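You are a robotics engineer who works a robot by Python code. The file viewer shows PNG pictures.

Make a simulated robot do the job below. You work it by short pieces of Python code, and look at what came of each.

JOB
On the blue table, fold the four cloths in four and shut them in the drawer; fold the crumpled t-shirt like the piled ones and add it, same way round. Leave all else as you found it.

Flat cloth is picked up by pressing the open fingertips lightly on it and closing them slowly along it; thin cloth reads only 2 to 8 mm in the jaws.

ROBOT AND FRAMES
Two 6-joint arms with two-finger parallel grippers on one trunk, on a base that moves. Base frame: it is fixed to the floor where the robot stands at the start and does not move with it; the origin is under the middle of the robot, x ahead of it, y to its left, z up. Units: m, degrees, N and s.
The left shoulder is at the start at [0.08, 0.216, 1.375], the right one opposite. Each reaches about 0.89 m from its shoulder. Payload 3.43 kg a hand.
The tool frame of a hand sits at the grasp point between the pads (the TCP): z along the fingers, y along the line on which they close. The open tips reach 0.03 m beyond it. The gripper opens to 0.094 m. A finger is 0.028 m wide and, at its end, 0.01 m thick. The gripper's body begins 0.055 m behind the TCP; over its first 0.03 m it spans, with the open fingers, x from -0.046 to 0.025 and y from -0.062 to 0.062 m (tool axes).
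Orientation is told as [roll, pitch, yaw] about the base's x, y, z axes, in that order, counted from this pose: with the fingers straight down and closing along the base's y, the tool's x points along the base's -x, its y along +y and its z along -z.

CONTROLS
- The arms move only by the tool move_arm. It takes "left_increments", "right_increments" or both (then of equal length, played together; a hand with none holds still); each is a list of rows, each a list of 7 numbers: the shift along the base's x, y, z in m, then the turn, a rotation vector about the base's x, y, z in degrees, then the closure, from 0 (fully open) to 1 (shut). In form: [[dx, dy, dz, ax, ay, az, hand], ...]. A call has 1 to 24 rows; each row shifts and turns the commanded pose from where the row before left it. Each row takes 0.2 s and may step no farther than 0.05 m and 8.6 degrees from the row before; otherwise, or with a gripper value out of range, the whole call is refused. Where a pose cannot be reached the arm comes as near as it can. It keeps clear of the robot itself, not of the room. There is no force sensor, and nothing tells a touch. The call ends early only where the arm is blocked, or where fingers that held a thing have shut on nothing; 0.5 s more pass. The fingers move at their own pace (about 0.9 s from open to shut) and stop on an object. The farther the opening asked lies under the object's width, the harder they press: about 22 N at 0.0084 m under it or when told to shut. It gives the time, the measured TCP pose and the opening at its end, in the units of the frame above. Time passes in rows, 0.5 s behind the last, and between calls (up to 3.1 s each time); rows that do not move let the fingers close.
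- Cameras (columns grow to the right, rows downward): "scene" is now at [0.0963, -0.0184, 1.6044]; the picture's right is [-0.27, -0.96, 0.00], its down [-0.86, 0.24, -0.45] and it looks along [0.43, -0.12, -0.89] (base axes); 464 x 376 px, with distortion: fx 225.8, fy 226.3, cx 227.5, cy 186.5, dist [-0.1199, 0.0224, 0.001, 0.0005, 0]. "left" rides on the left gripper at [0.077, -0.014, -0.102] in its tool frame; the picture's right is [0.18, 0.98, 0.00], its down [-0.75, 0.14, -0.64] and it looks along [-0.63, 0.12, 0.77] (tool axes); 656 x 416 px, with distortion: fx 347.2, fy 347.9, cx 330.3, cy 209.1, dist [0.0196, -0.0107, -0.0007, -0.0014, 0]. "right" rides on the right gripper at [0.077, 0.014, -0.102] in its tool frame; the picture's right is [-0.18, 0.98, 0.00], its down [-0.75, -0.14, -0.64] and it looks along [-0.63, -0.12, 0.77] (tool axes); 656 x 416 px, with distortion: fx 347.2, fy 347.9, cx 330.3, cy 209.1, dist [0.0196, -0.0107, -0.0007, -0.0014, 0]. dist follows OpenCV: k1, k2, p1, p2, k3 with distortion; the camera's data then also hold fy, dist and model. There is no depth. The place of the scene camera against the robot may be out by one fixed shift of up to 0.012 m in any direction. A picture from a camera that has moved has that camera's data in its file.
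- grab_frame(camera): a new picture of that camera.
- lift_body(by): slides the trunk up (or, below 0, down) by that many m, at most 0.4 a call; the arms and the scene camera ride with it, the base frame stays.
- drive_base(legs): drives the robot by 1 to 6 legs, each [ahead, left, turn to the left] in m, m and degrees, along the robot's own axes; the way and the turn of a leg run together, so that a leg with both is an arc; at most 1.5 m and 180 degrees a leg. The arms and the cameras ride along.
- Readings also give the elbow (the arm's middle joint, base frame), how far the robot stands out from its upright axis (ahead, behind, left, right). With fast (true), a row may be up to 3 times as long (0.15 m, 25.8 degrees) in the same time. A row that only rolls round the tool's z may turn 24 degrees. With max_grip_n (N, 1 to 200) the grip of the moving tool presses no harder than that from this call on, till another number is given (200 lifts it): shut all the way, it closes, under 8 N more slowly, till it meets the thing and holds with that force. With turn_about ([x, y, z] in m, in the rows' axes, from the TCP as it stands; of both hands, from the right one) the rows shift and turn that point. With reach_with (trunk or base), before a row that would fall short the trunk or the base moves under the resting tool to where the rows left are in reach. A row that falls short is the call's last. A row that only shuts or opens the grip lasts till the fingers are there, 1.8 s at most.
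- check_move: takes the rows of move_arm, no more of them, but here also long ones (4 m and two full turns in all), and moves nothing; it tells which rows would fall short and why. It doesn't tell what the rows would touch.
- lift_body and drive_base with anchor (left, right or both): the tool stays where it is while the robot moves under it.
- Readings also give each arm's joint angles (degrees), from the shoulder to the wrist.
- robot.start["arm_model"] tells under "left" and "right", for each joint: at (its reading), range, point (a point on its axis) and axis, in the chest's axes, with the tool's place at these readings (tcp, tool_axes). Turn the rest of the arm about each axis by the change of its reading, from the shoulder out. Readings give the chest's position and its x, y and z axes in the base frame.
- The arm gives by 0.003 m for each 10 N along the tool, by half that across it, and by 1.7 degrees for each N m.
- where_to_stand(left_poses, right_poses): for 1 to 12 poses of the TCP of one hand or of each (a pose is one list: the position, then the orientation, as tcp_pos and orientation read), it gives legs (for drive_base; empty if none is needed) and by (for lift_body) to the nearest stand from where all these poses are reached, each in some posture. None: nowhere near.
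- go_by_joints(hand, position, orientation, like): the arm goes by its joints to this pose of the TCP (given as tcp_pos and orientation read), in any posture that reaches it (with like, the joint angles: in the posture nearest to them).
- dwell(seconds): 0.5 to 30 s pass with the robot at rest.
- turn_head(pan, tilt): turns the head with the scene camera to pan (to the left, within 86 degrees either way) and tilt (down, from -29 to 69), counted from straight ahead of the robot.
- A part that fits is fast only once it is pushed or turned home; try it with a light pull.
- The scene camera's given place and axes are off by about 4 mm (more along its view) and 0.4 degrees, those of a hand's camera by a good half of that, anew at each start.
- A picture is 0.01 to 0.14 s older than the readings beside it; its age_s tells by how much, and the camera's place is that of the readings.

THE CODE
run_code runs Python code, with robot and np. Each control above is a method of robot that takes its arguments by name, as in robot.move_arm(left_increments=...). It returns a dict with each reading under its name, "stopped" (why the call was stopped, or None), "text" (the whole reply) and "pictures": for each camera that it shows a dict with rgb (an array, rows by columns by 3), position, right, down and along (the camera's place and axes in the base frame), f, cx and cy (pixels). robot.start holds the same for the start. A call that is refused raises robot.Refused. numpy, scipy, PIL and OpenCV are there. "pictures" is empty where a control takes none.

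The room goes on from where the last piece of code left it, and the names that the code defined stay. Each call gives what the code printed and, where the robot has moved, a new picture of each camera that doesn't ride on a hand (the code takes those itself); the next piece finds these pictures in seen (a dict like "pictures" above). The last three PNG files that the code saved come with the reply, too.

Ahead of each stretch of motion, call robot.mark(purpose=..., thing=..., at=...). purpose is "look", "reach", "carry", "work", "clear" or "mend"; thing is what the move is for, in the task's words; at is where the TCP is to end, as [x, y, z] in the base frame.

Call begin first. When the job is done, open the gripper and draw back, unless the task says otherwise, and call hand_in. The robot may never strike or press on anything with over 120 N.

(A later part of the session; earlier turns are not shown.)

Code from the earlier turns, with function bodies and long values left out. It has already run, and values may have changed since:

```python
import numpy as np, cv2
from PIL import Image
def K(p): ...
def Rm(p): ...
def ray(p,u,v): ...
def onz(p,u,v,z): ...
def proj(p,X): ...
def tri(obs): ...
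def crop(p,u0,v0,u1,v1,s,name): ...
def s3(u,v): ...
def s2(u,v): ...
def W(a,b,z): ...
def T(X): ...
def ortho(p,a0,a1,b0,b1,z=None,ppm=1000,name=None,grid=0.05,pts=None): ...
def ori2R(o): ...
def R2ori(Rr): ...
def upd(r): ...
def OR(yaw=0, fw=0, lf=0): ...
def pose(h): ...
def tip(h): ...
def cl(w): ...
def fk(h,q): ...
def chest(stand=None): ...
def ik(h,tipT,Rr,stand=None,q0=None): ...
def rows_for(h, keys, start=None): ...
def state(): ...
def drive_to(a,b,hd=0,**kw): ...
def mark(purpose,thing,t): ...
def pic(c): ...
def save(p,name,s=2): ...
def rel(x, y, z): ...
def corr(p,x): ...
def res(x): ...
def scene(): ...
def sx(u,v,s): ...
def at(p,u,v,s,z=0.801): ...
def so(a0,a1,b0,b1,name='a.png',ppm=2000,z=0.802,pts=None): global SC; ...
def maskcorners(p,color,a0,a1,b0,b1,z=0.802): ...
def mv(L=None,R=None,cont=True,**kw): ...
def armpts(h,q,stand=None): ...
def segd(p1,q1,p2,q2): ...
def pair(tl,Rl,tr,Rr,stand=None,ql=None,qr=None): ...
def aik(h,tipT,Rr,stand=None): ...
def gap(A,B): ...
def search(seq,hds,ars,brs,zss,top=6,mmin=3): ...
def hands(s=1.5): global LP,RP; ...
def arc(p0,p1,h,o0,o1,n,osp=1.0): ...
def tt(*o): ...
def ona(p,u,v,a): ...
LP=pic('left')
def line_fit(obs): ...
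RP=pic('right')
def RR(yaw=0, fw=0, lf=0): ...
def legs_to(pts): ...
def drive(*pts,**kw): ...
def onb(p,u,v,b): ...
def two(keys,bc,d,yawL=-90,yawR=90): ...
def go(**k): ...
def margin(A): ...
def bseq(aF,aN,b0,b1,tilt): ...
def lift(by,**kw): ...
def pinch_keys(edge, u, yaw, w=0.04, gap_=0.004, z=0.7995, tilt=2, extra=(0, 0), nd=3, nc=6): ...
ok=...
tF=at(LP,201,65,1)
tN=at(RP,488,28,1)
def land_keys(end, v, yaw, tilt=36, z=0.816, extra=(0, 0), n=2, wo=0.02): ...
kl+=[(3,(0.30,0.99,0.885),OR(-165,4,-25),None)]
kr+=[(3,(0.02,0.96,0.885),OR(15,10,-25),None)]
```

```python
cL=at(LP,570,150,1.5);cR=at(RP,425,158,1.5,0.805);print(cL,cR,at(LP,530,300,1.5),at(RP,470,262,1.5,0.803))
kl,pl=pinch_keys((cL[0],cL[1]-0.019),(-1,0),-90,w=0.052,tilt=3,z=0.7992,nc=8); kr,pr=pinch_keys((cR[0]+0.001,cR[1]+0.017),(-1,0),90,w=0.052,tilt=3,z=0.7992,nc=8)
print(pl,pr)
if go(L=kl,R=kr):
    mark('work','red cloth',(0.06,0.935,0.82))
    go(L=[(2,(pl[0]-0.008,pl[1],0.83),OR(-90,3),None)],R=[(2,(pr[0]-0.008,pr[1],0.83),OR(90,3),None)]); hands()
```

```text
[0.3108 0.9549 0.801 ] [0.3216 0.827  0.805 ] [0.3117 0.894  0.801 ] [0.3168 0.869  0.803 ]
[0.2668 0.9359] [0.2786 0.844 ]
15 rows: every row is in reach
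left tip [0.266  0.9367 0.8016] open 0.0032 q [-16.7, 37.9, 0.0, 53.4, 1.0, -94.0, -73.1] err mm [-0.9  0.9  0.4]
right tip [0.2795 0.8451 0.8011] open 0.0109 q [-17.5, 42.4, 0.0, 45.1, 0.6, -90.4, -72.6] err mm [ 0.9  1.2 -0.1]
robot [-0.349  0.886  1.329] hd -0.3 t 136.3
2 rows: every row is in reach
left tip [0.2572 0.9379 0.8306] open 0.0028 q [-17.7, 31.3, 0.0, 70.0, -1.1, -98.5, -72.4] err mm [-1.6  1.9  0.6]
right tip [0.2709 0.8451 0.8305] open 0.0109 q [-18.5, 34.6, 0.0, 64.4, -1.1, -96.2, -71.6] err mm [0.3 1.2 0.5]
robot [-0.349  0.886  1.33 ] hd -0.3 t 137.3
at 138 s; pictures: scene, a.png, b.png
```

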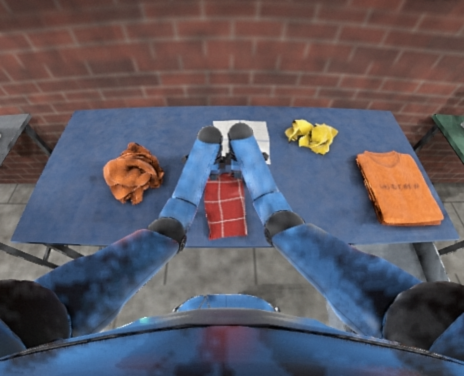

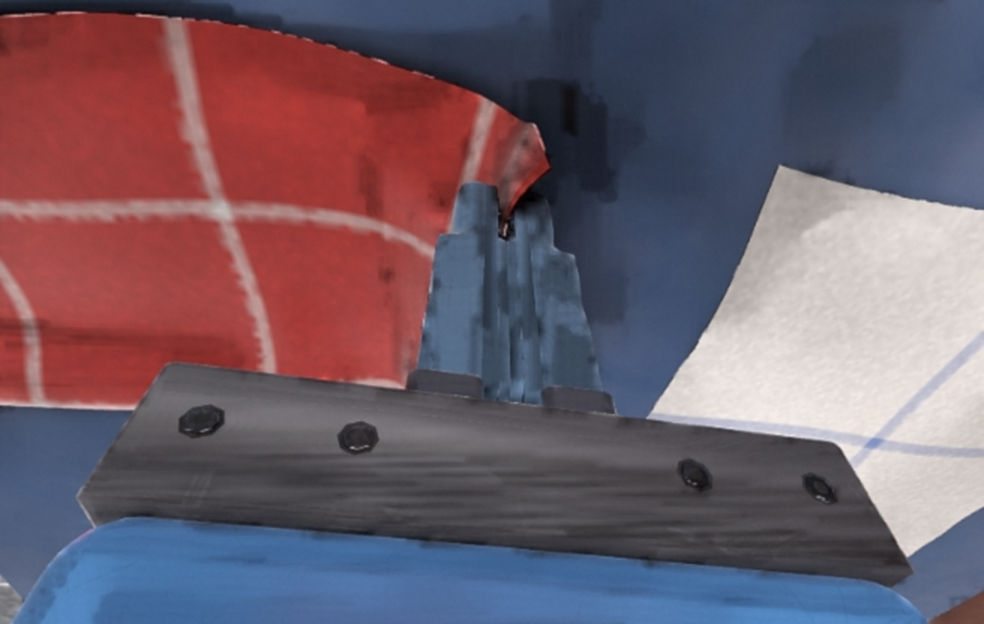

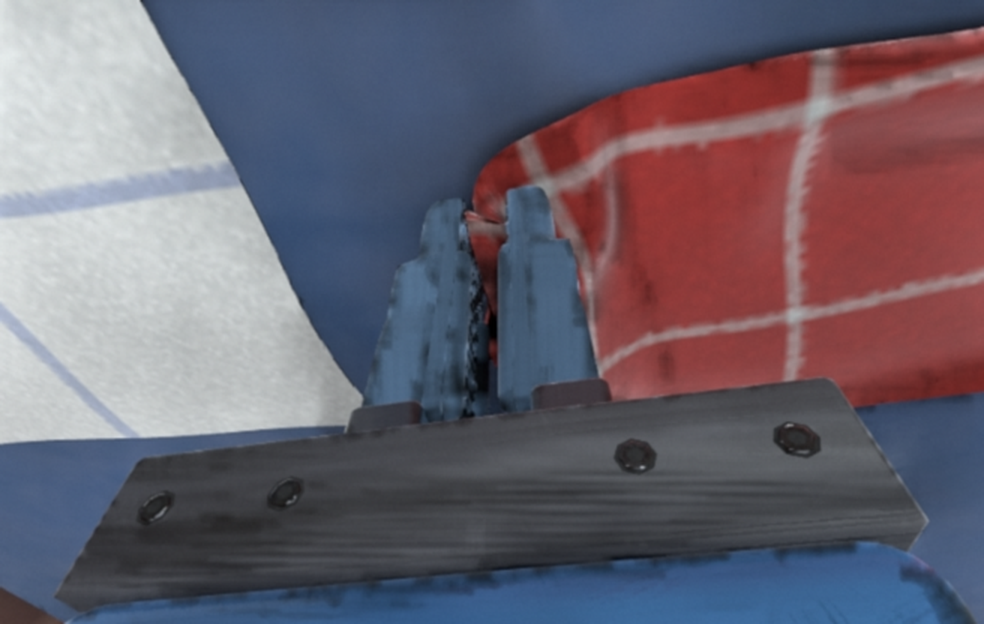

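```python
go(L=[(1,(0.242,0.936,0.85),OR(-90,7),None),(2,(0.19,0.936,0.868),OR(-90,14),None),(2,(0.125,0.936,0.862),OR(-90,21),None),(1,(0.095,0.936,0.848),OR(-90,25),None)],
   R=[(1,(0.254,0.843,0.85),OR(90,7),None),(2,(0.202,0.84,0.868),OR(90,14),None),(2,(0.137,0.836,0.862),OR(90,21),None),(1,(0.107,0.834,0.848),OR(90,25),None)]); hands()
```

```text
6 rows: every row is in reach
left tip [0.0942 0.9374 0.849 ] open 0.0028 q [-31.7, -5.0, 0.0, 119.2, -12.7, -92.4, -61.0] err mm [-0.8  1.5  1. ]
right tip [0.1064 0.8351 0.8486] open 0.0109 q [-31.0, -3.2, 0.0, 117.2, -12.8, -92.3, -61.9] err mm [-0.7  1.2  0.6]
robot [-0.349  0.886  1.33 ] hd -0.3 t 139.2
at 139 s; pictures: scene, a.png, b.png
```

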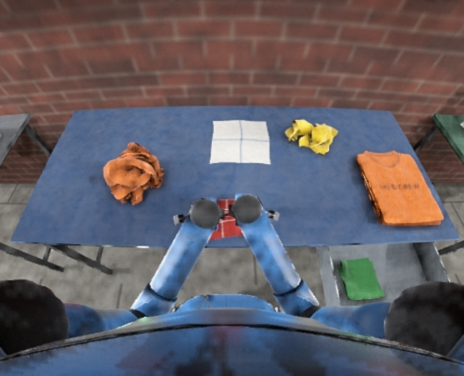

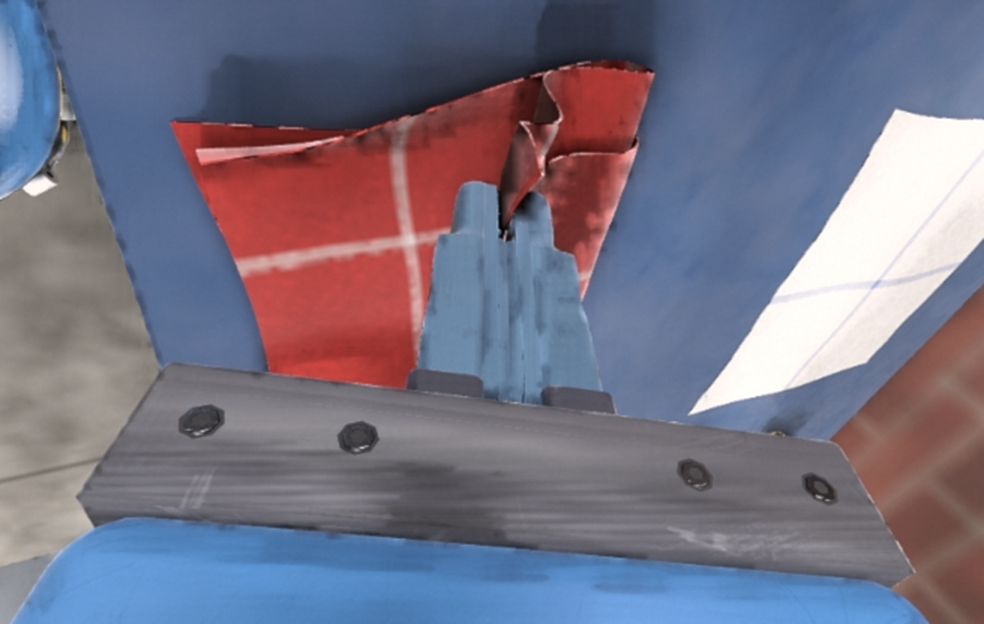

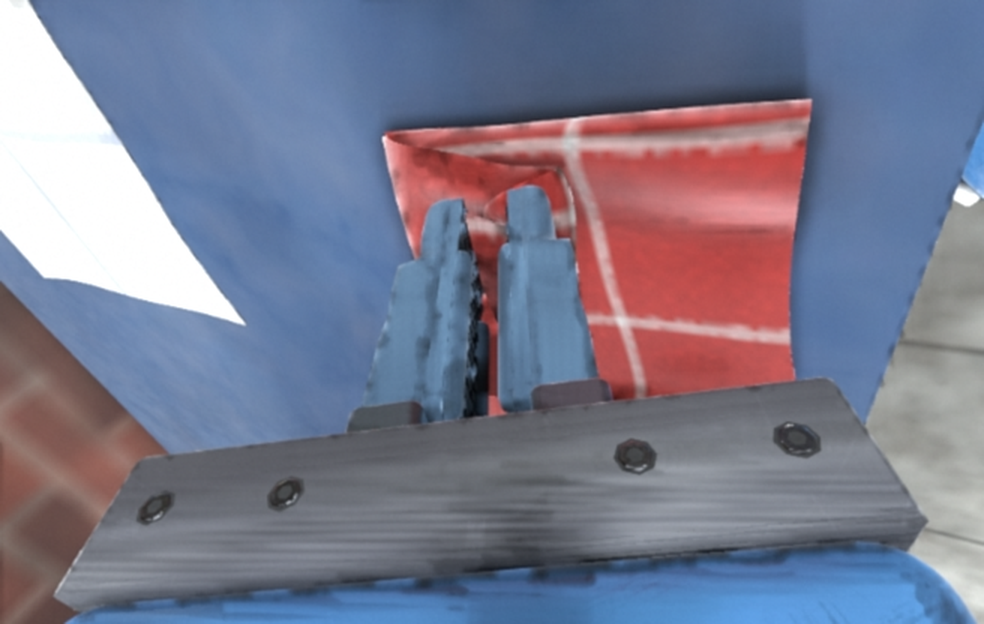

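```python
tL=at(LP,171,122,1.5);tR=at(RP,811,99,1.5,0.803);print(tL,tR,at(LP,655,72,1.5,0.805),at(RP,383,138,1.5,0.805))
kl=land_keys((tL[0]+0.036,tL[1]-0.018),(-1,0),-90,tilt=32,z=0.819,n=1); kr=land_keys((tR[0]+0.036,tR[1]+0.017),(-1,0),90,tilt=32,z=0.819,n=1,wo=0.024)
kl+=[(3,(0.03,0.97,0.885),OR(-90,22),None)];kr+=[(3,(0.04,0.80,0.885),OR(90,22),None)]
go(L=kl,R=kr); hands(); so(-0.03,0.25,0.75,1.03,'c.png',ppm=2500)
```

```text
[0.0175 0.9479 0.801 ] [0.0336 0.8187 0.803 ] [0.1741 0.9706 0.805 ] [0.1769 0.8272 0.805 ]
12 rows: every row is in reach
left tip [0.0295 0.9716 0.8851] open 0.0199 q [-31.8, -12.8, 0.0, 134.4, -11.7, -102.2, -62.3] err mm [-0.6  1.6  0.1]
right tip [0.0404 0.8016 0.8848] open 0.0238 q [-30.9, -11.0, 0.0, 132.8, -11.4, -102.2, -63.8] err mm [ 0.3  1.6 -0.2]
robot [-0.348  0.886  1.33 ] hd -0.3 t 142.4
at 142 s; pictures: scene, a.png, b.png, c.png
```

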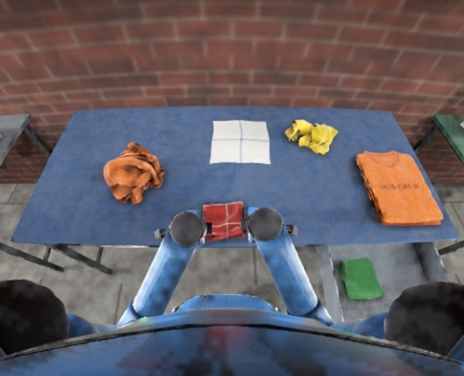

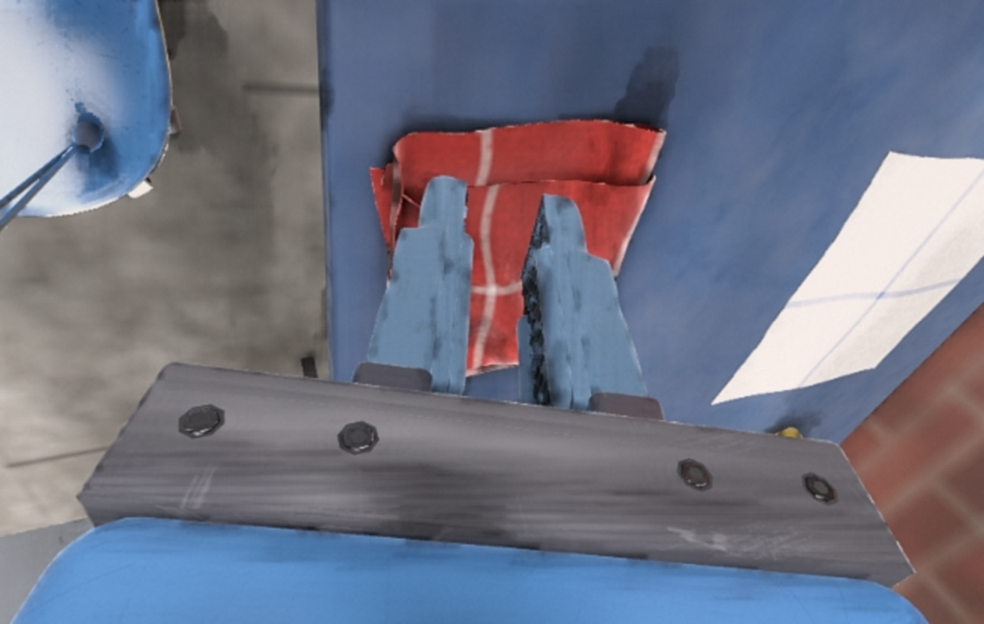

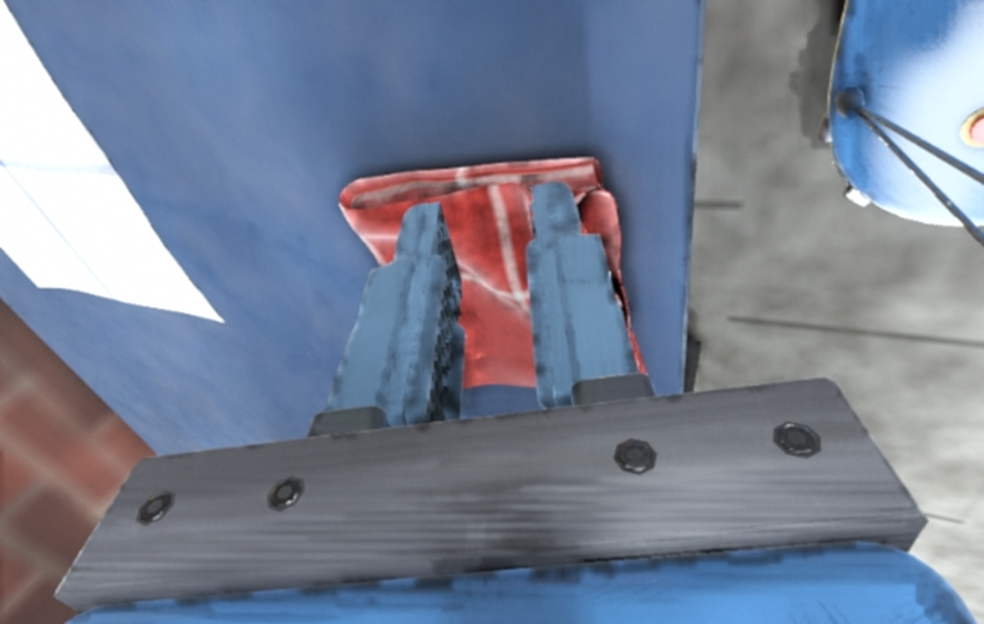

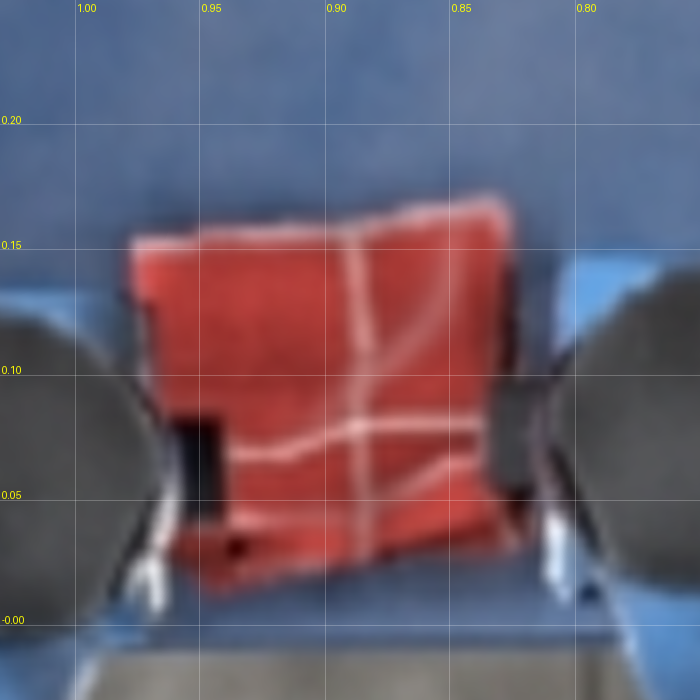

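```python
mark('reach','red cloth',(0.135,0.95,0.803))
go(L=[(3,(0.12,0.955,0.86),OR(-90,4),cl(0.034)),(2,(0.14,0.95,0.838),OR(-90,-3),None)],R=[(3,(0.135,0.84,0.86),OR(90,4),cl(0.034)),(2,(0.154,0.847,0.838),OR(90,-3),None)]); hands()
```

```text
5 rows: every row is in reach
left tip [0.1392 0.9525 0.8385] open 0.0339 q [-19.6, 16.2, 0.0, 95.2, 1.0, -114.3, -69.8] err mm [-0.8  2.4  0.5]
right tip [0.1547 0.8485 0.838 ] open 0.0339 q [-22.3, 20.1, 0.0, 89.3, 1.2, -112.4, -67.4] err mm [0.8 1.5 0. ]
robot [-0.349  0.887  1.33 ] hd -0.3 t 144.0
at 144 s; pictures: scene, a.png, b.png
```

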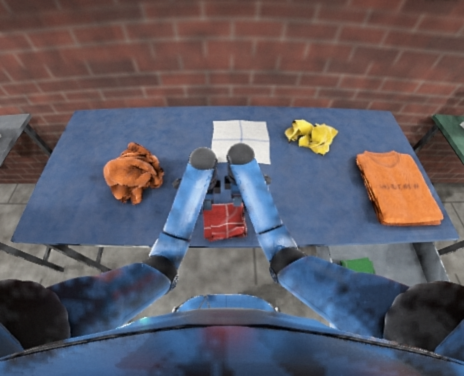

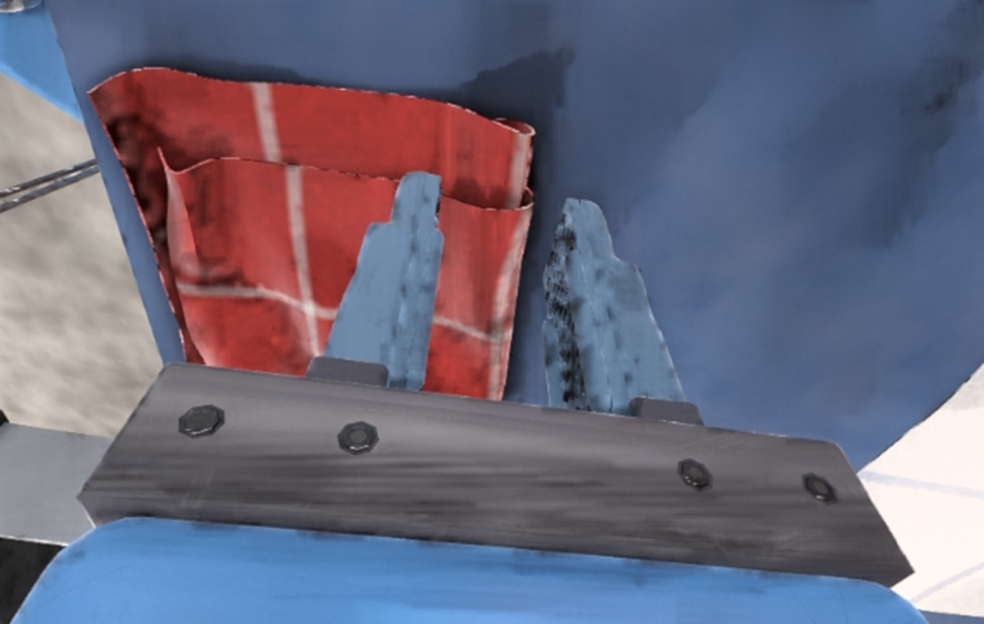

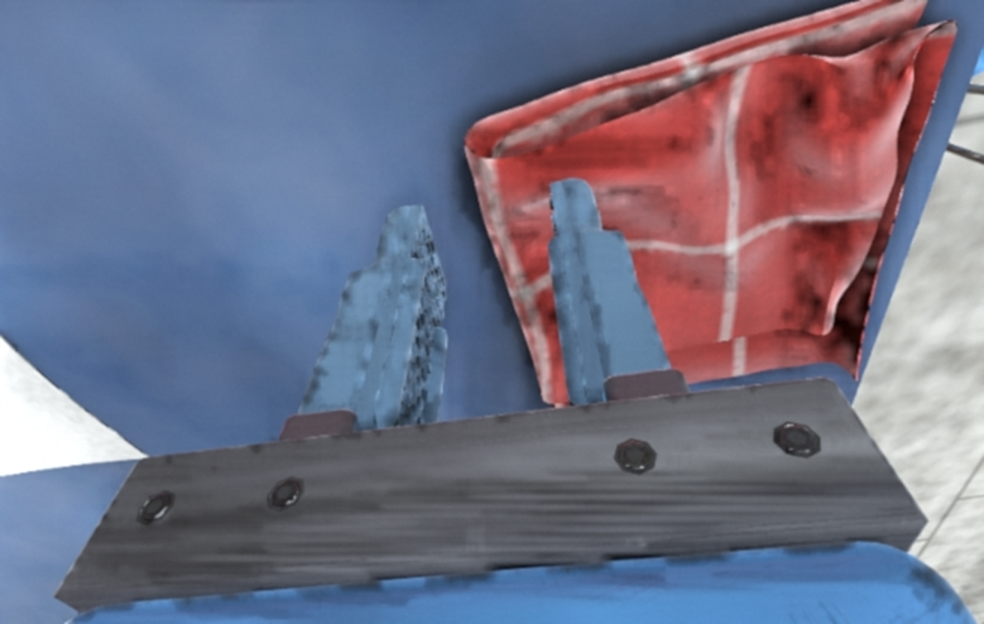

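```python
cL=at(LP,535,198,1.5,0.806);cR=at(RP,466,148,1.5,0.808);print(cL,cR,at(LP,535,130,1.5,0.805))
kl,pl=pinch_keys((cL[0],cL[1]-0.006),(-1,0),-90,w=0.034,gap_=0.006,tilt=3,z=0.8022); kr,pr=pinch_keys((cR[0],cR[1]+0.015),(-1,0),90,w=0.034,gap_=0.006,tilt=3,z=0.8035)
print(pl,pr)
if go(L=kl,R=kr):
    d=np.hypot(*(pl-pr)); bc=(pl[1]+pr[1])/2
    mark('carry','red cloth',(-0.16,0.24,0.67))
    go(L=[(2,(pl[0]-0.003,pl[1],0.84),OR(-90,8),None),(5,(0.125,bc+d/2,0.96),OR(-90,32),None)],R=[(2,(pr[0]-0.006,pr[1],0.84),OR(90,8),None),(5,(0.125,bc-d/2,0.96),OR(90,32),None)]); hands()
```

```text
[0.1516 0.9487 0.806 ] [0.1607 0.8362 0.808 ] [0.1463 0.9711 0.805 ]
[0.1276 0.9427] [0.1367 0.8512]
13 rows: every row is in reach
left tip [0.1273 0.9447 0.8039] open 0.0109 q [-21.0, 13.6, 0.0, 92.5, 1.2, -108.9, -68.4] err mm [-0.3  2.  -0.3]
right tip [0.1369 0.8531 0.8058] open 0.0018 q [-23.7, 16.7, 0.0, 88.5, 1.2, -108.0, -66.0] err mm [0.2 1.9 0.3]
robot [-0.348  0.886  1.33 ] hd -0.3 t 147.6
7 rows: every row is in reach
left tip [0.1245 0.9451 0.9598] open 0.0109 q [-30.2, 2.6, 0.0, 130.6, -16.0, -104.4, -67.6] err mm [-0.5  2.2 -0.1]
right tip [0.1246 0.8523 0.9604] open 0.0018 q [-34.3, 4.5, 0.0, 128.2, -18.1, -104.6, -64.9] err mm [-0.5  1.4  0.4]
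robot [-0.348  0.886  1.33 ] hd -0.3 t 149.6
at 150 s; pictures: scene, a.png, b.png
```

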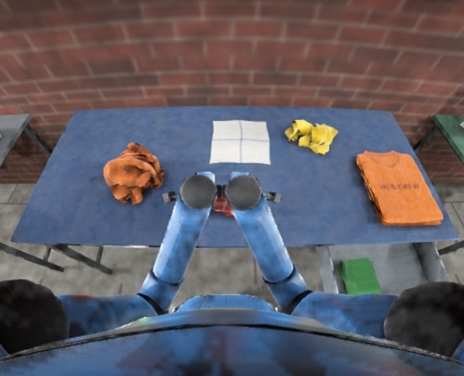

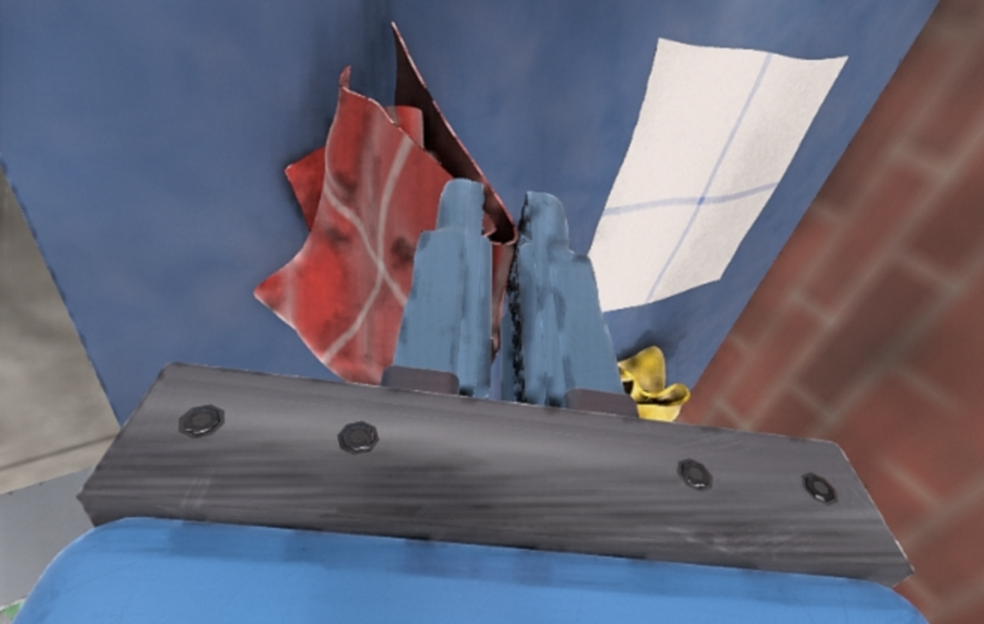

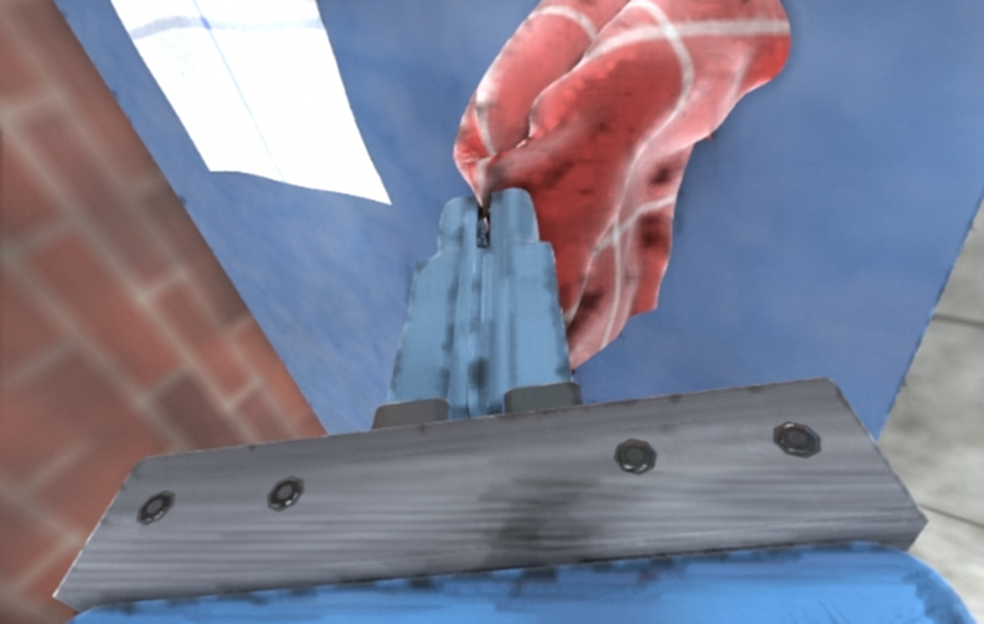

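```python
crop(LP,155,0,375,260,5,'a.png'); crop(RP,290,0,540,260,5,'b.png'); SC=scene(); crop(SC,180,165,270,240,10,'c.png')
for l,r_ in [((285,168),(657,308)),((347,67),(657,308)),((347,67),(672,200)),((285,168),(712,137)),((253,294),(785,60)),((253,294),(712,137))]:
    tt((LP,*l,1.5),(RP,*r_,1.5))
```

```text
[0.0922 0.9317 0.8906] [array([17.2,  1.7]), array([13.4,  1.3])]
[0.1125 0.958  0.8637] [array([-4.4, -0.5]), array([-3.2,  0.1])]
[0.1324 0.9364 0.7959] [array([-9.7, -0.7]), array([-8.3,  0.9])]
[0.1034 0.8911 0.8079] [array([-0.1, -0. ]), array([-0.1,  0. ])]
[0.0733 0.8453 0.8447] [array([-2.4,  0.3]), array([-3.4,  0.3])]
[0.0798 0.8633 0.8697] [array([14.2, -0.3]), array([16.9,  0.5])]
at 151 s; pictures: a.png, b.png, c.png
```

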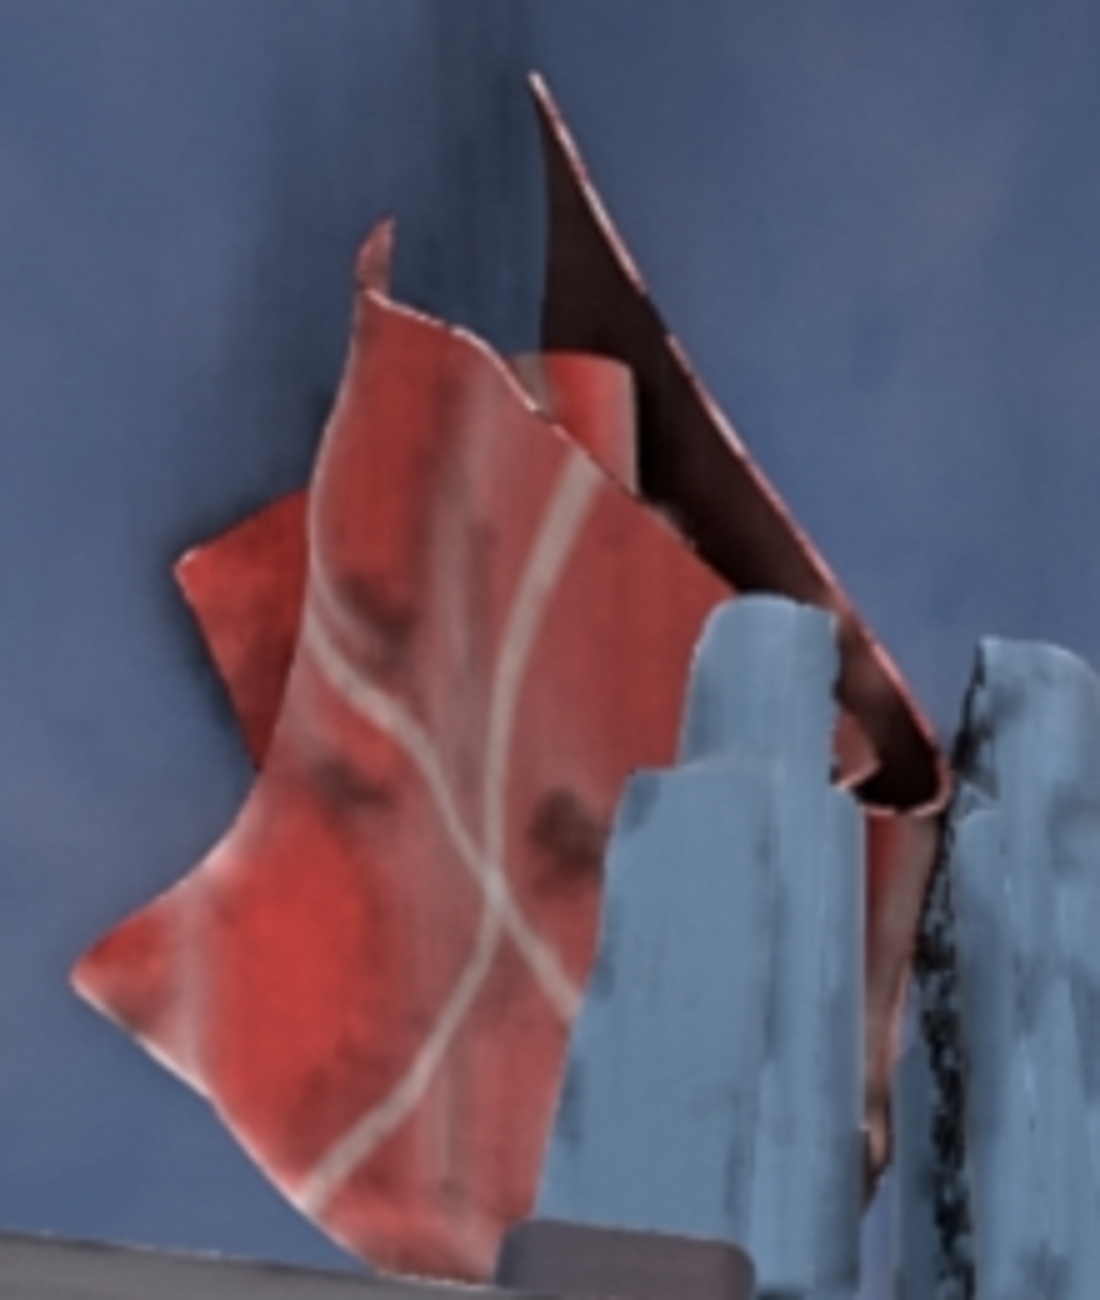

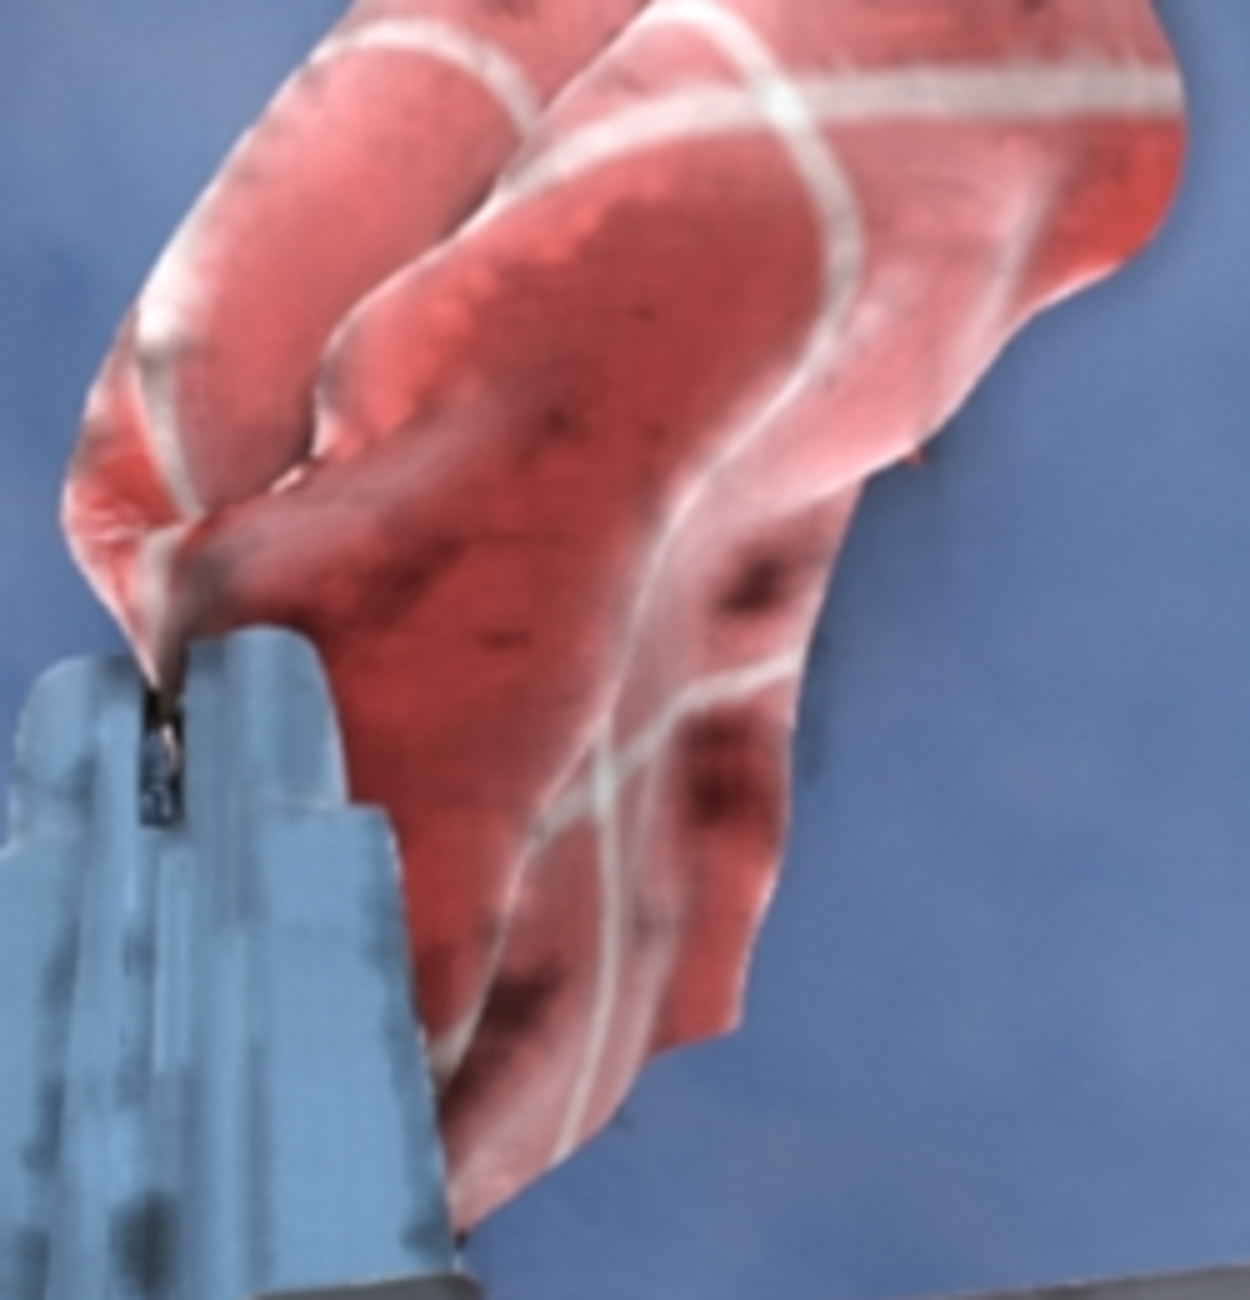

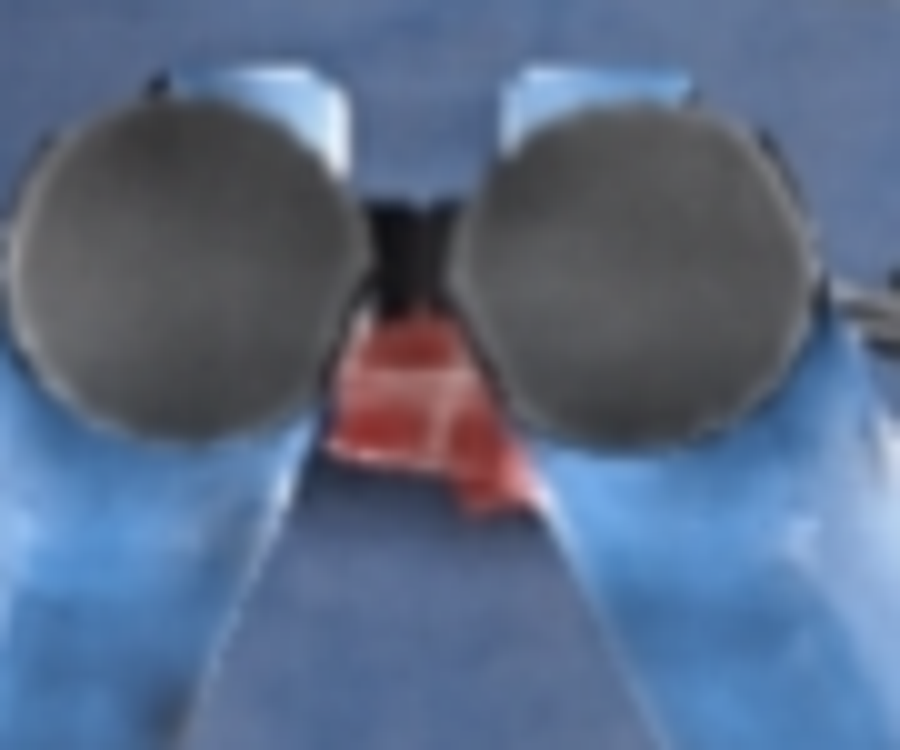

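```python
mark('mend','red cloth',(0.22,0.93,1.17))
go(L=[(3,None,None,None),(7,(0.22,0.93,1.17),OR(-90,62),None)],R=[(2,(0.122,0.848,0.962),None,cl(0.02)),(3,(0.11,0.76,0.99),OR(90,25,12),cl(0.035)),(5,(0.19,0.68,1.03),OR(90,15,42),None)])
hands(); SC=scene(); crop(SC,150,80,310,230,6,'c.png')
```

```text
10 rows: right hand would fall short: row 6, 7, 8, 9 (row 6: joint 5 at its end (1 is at the shoulder); short by 0.018 m and 4.0 degrees; the last pose is in reach with the trunk moved by 0.05 m; with reach_with the robot looks for a place from which the rows are in reach)
NOT MOVED
at 151 s; pictures: scene, a.png, b.png, c.png
```

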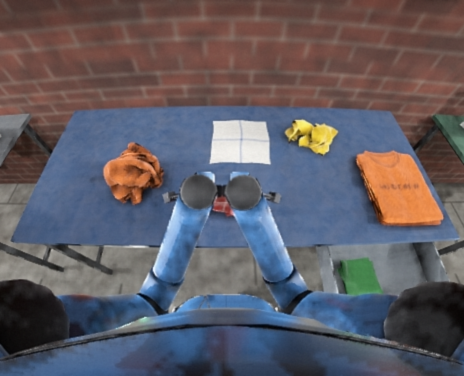

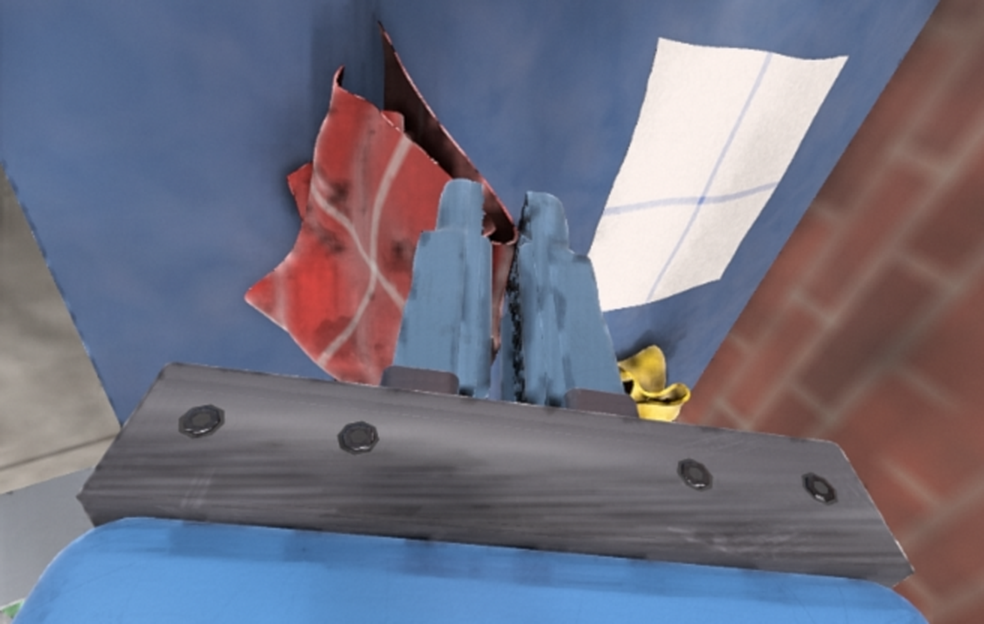

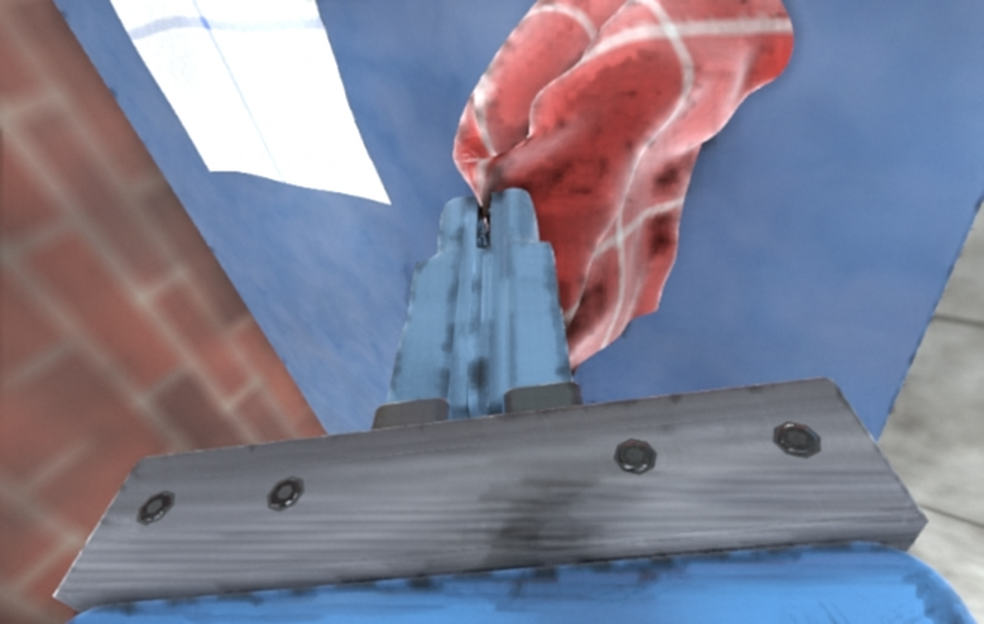

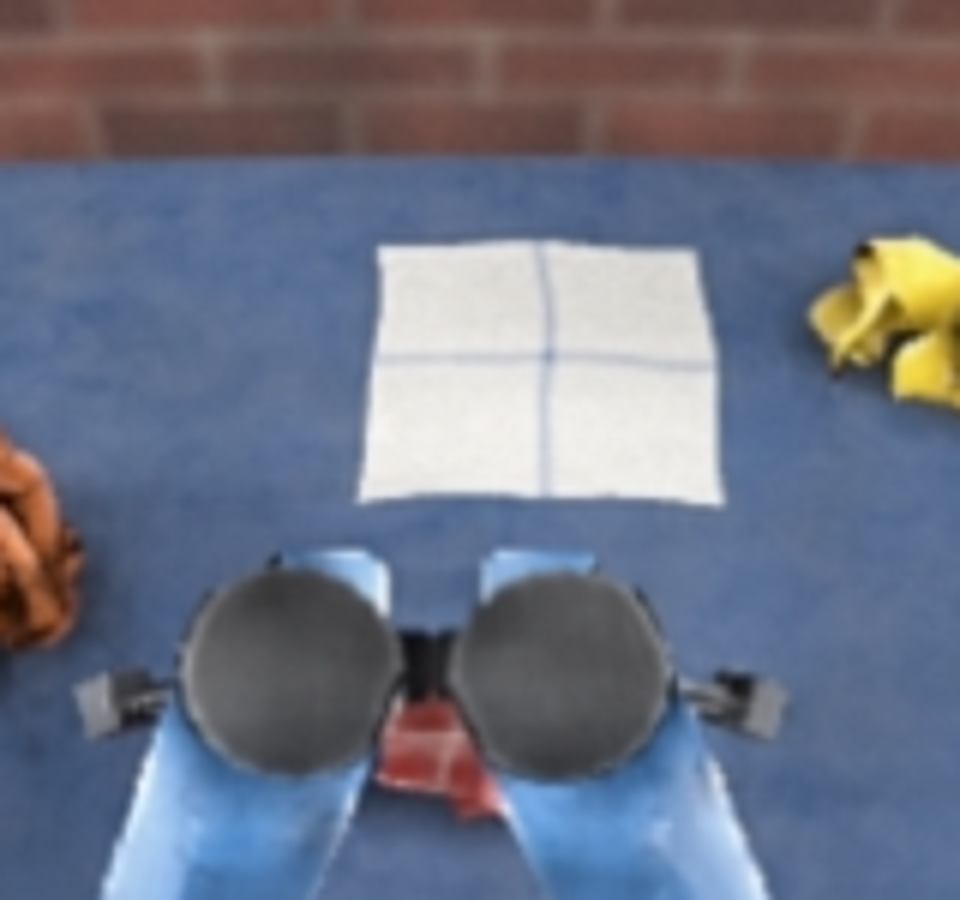

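```python
class NoGo(Exception): pass
def go(L=None,R=None,**kw):
    import io,contextlib
    b=io.StringIO()
    with contextlib.redirect_stdout(b): r=mv(L=L,R=R,check=True,**({'fast':True} if kw.get('fast') else {}))
    if 'every row' not in r['text']: print(b.getvalue()); raise NoGo('not moved')
    r=mv(L=L,R=R,**kw)
    if r['stopped']: raise NoGo('stopped')
    return True
go(R=[(2,(0.122,0.848,0.962),None,cl(0.02)),(3,(0.12,0.76,0.965),OR(90,28,10),cl(0.035))],quiet=True)
lift(0.09)
go(L=[(5,(0.22,0.93,1.18),OR(-90,60),None)],R=[(5,(0.19,0.68,1.03),OR(90,15,42),None)])
hands(); SC=scene(); crop(SC,150,80,310,230,6,'c.png')
```

```text
left tip [0.1246 0.9451 1.0494] open 0.0109 q [-30.2, 2.6, 0.0, 130.4, -15.9, -104.2, -67.6] 
right tip [0.1202 0.7618 1.0544] open 0.035 q [-10.8, -0.2, 0.0, 135.9, 4.4, -106.3, -76.9] 
robot [-0.348  0.886  1.42 ] hd -0.3 t 154.0
left tip [0.2199 0.9304 1.1805] open 0.0088 q [-31.0, 11.0, 0.0, 130.7, -26.6, -86.0, -71.3] err mm [-0.2  0.4  0.4]
right tip [0.1894 0.6796 1.0307] open 0.035 q [20.0, 15.2, 0.0, 103.0, 48.6, -109.9, -89.1] err mm [-0.6 -0.5  0.6]
robot [-0.348  0.886  1.42 ] hd -0.3 t 155.8
at 157 s; pictures: scene, a.png, b.png, c.png
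```

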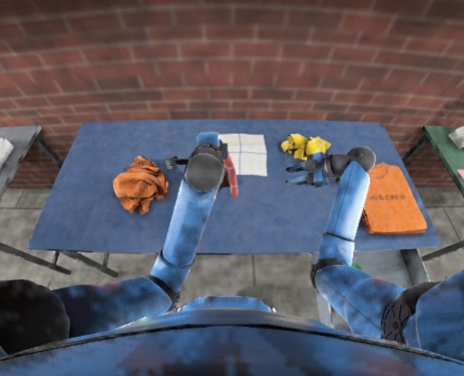

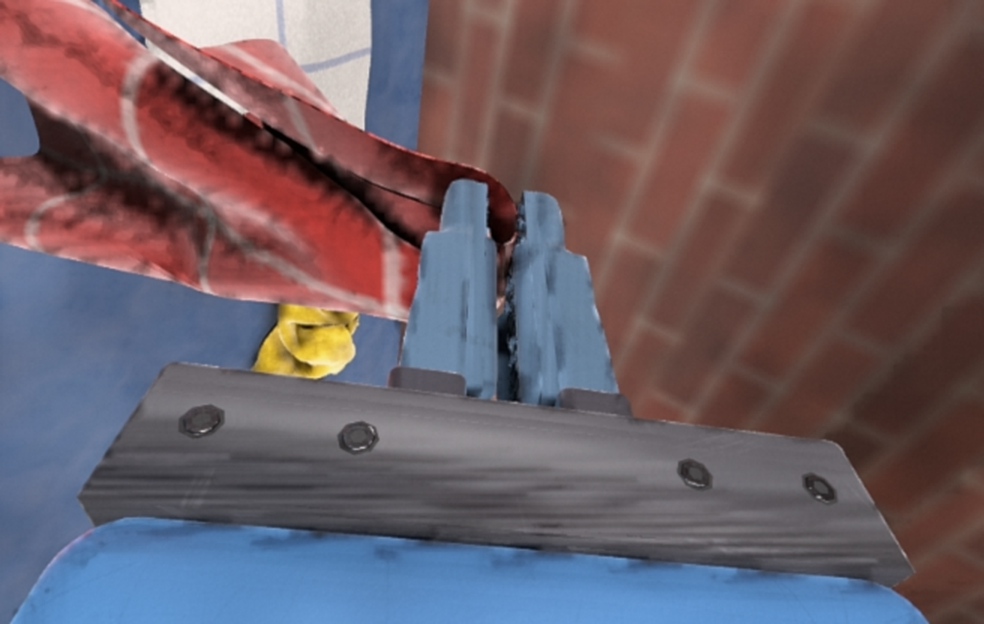

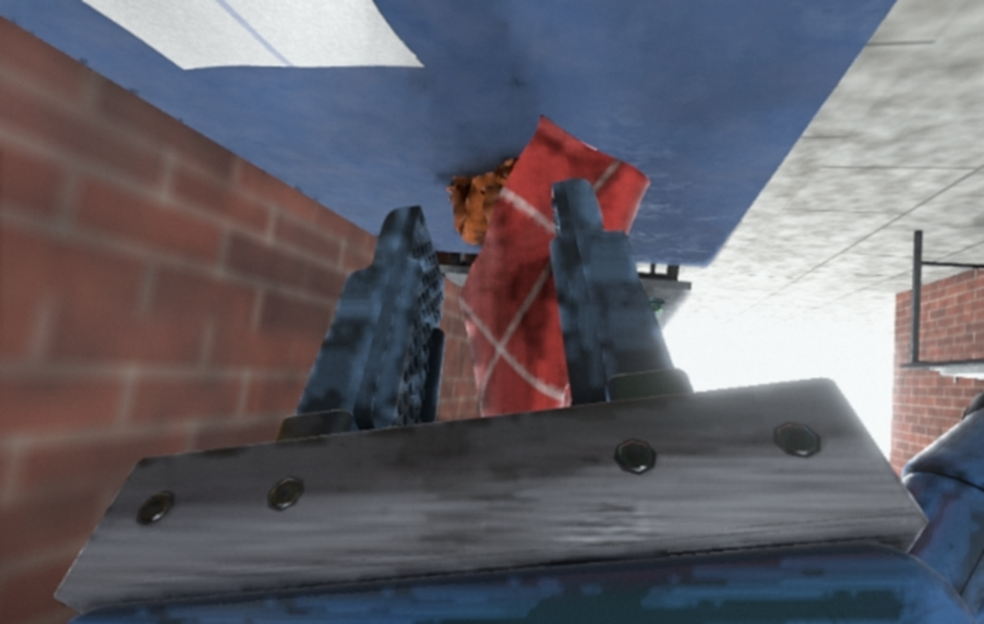

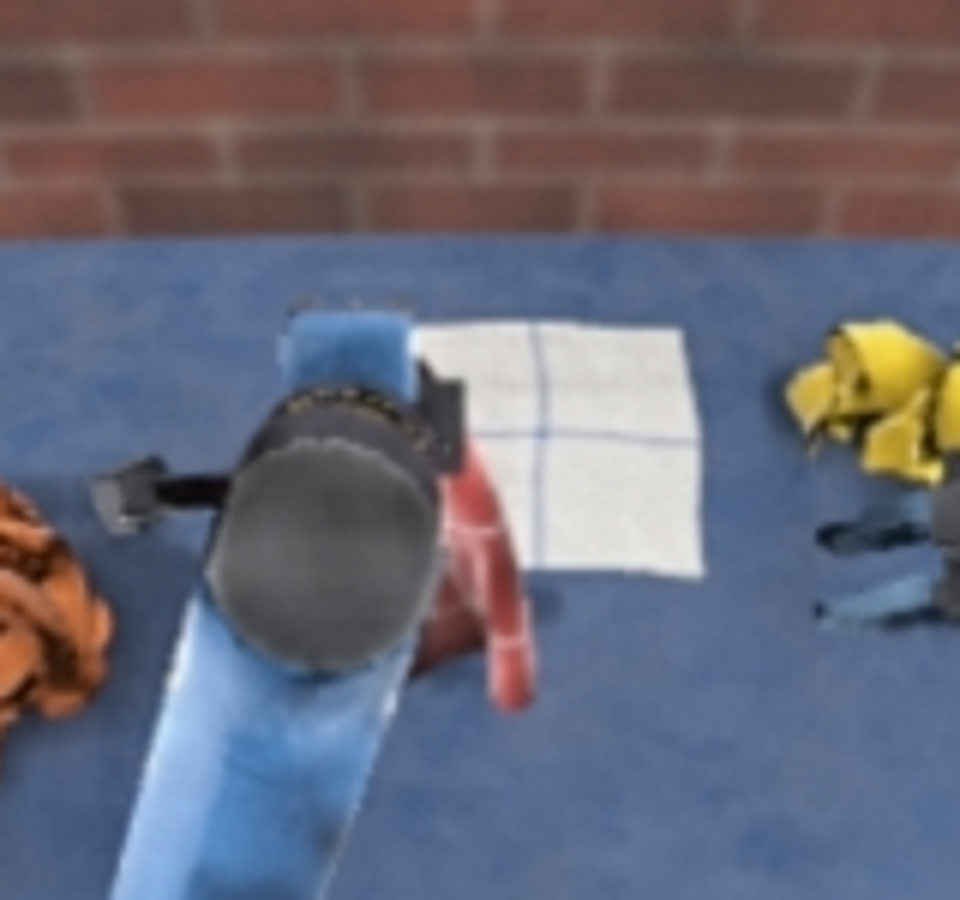

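```python
im=Image.fromarray(RP['rgb']).crop((280,55,460,290)).rotate(180); im.resize((im.width*5,im.height*5),Image.BICUBIC).save('a.png')
print(onb(RP,*sx(543,115,1.5),0.885),onb(RP,*sx(649,183,1.5),0.885))
u,v=150+515/6,80+710/6
print(T(tri([(RP,*sx(649,183,1.5)),(SC,u,v)])[0]),tri([(RP,*sx(649,183,1.5)),(SC,u,v)])[1])
```

```text
[0.2203 0.885  0.8922] [0.144 0.885 0.94 ]
[0.14633012 0.85335422 0.95286603] [array([-2. ,  1.1]), array([0.1, 0.5])]
at 157 s; pictures: a.png
```

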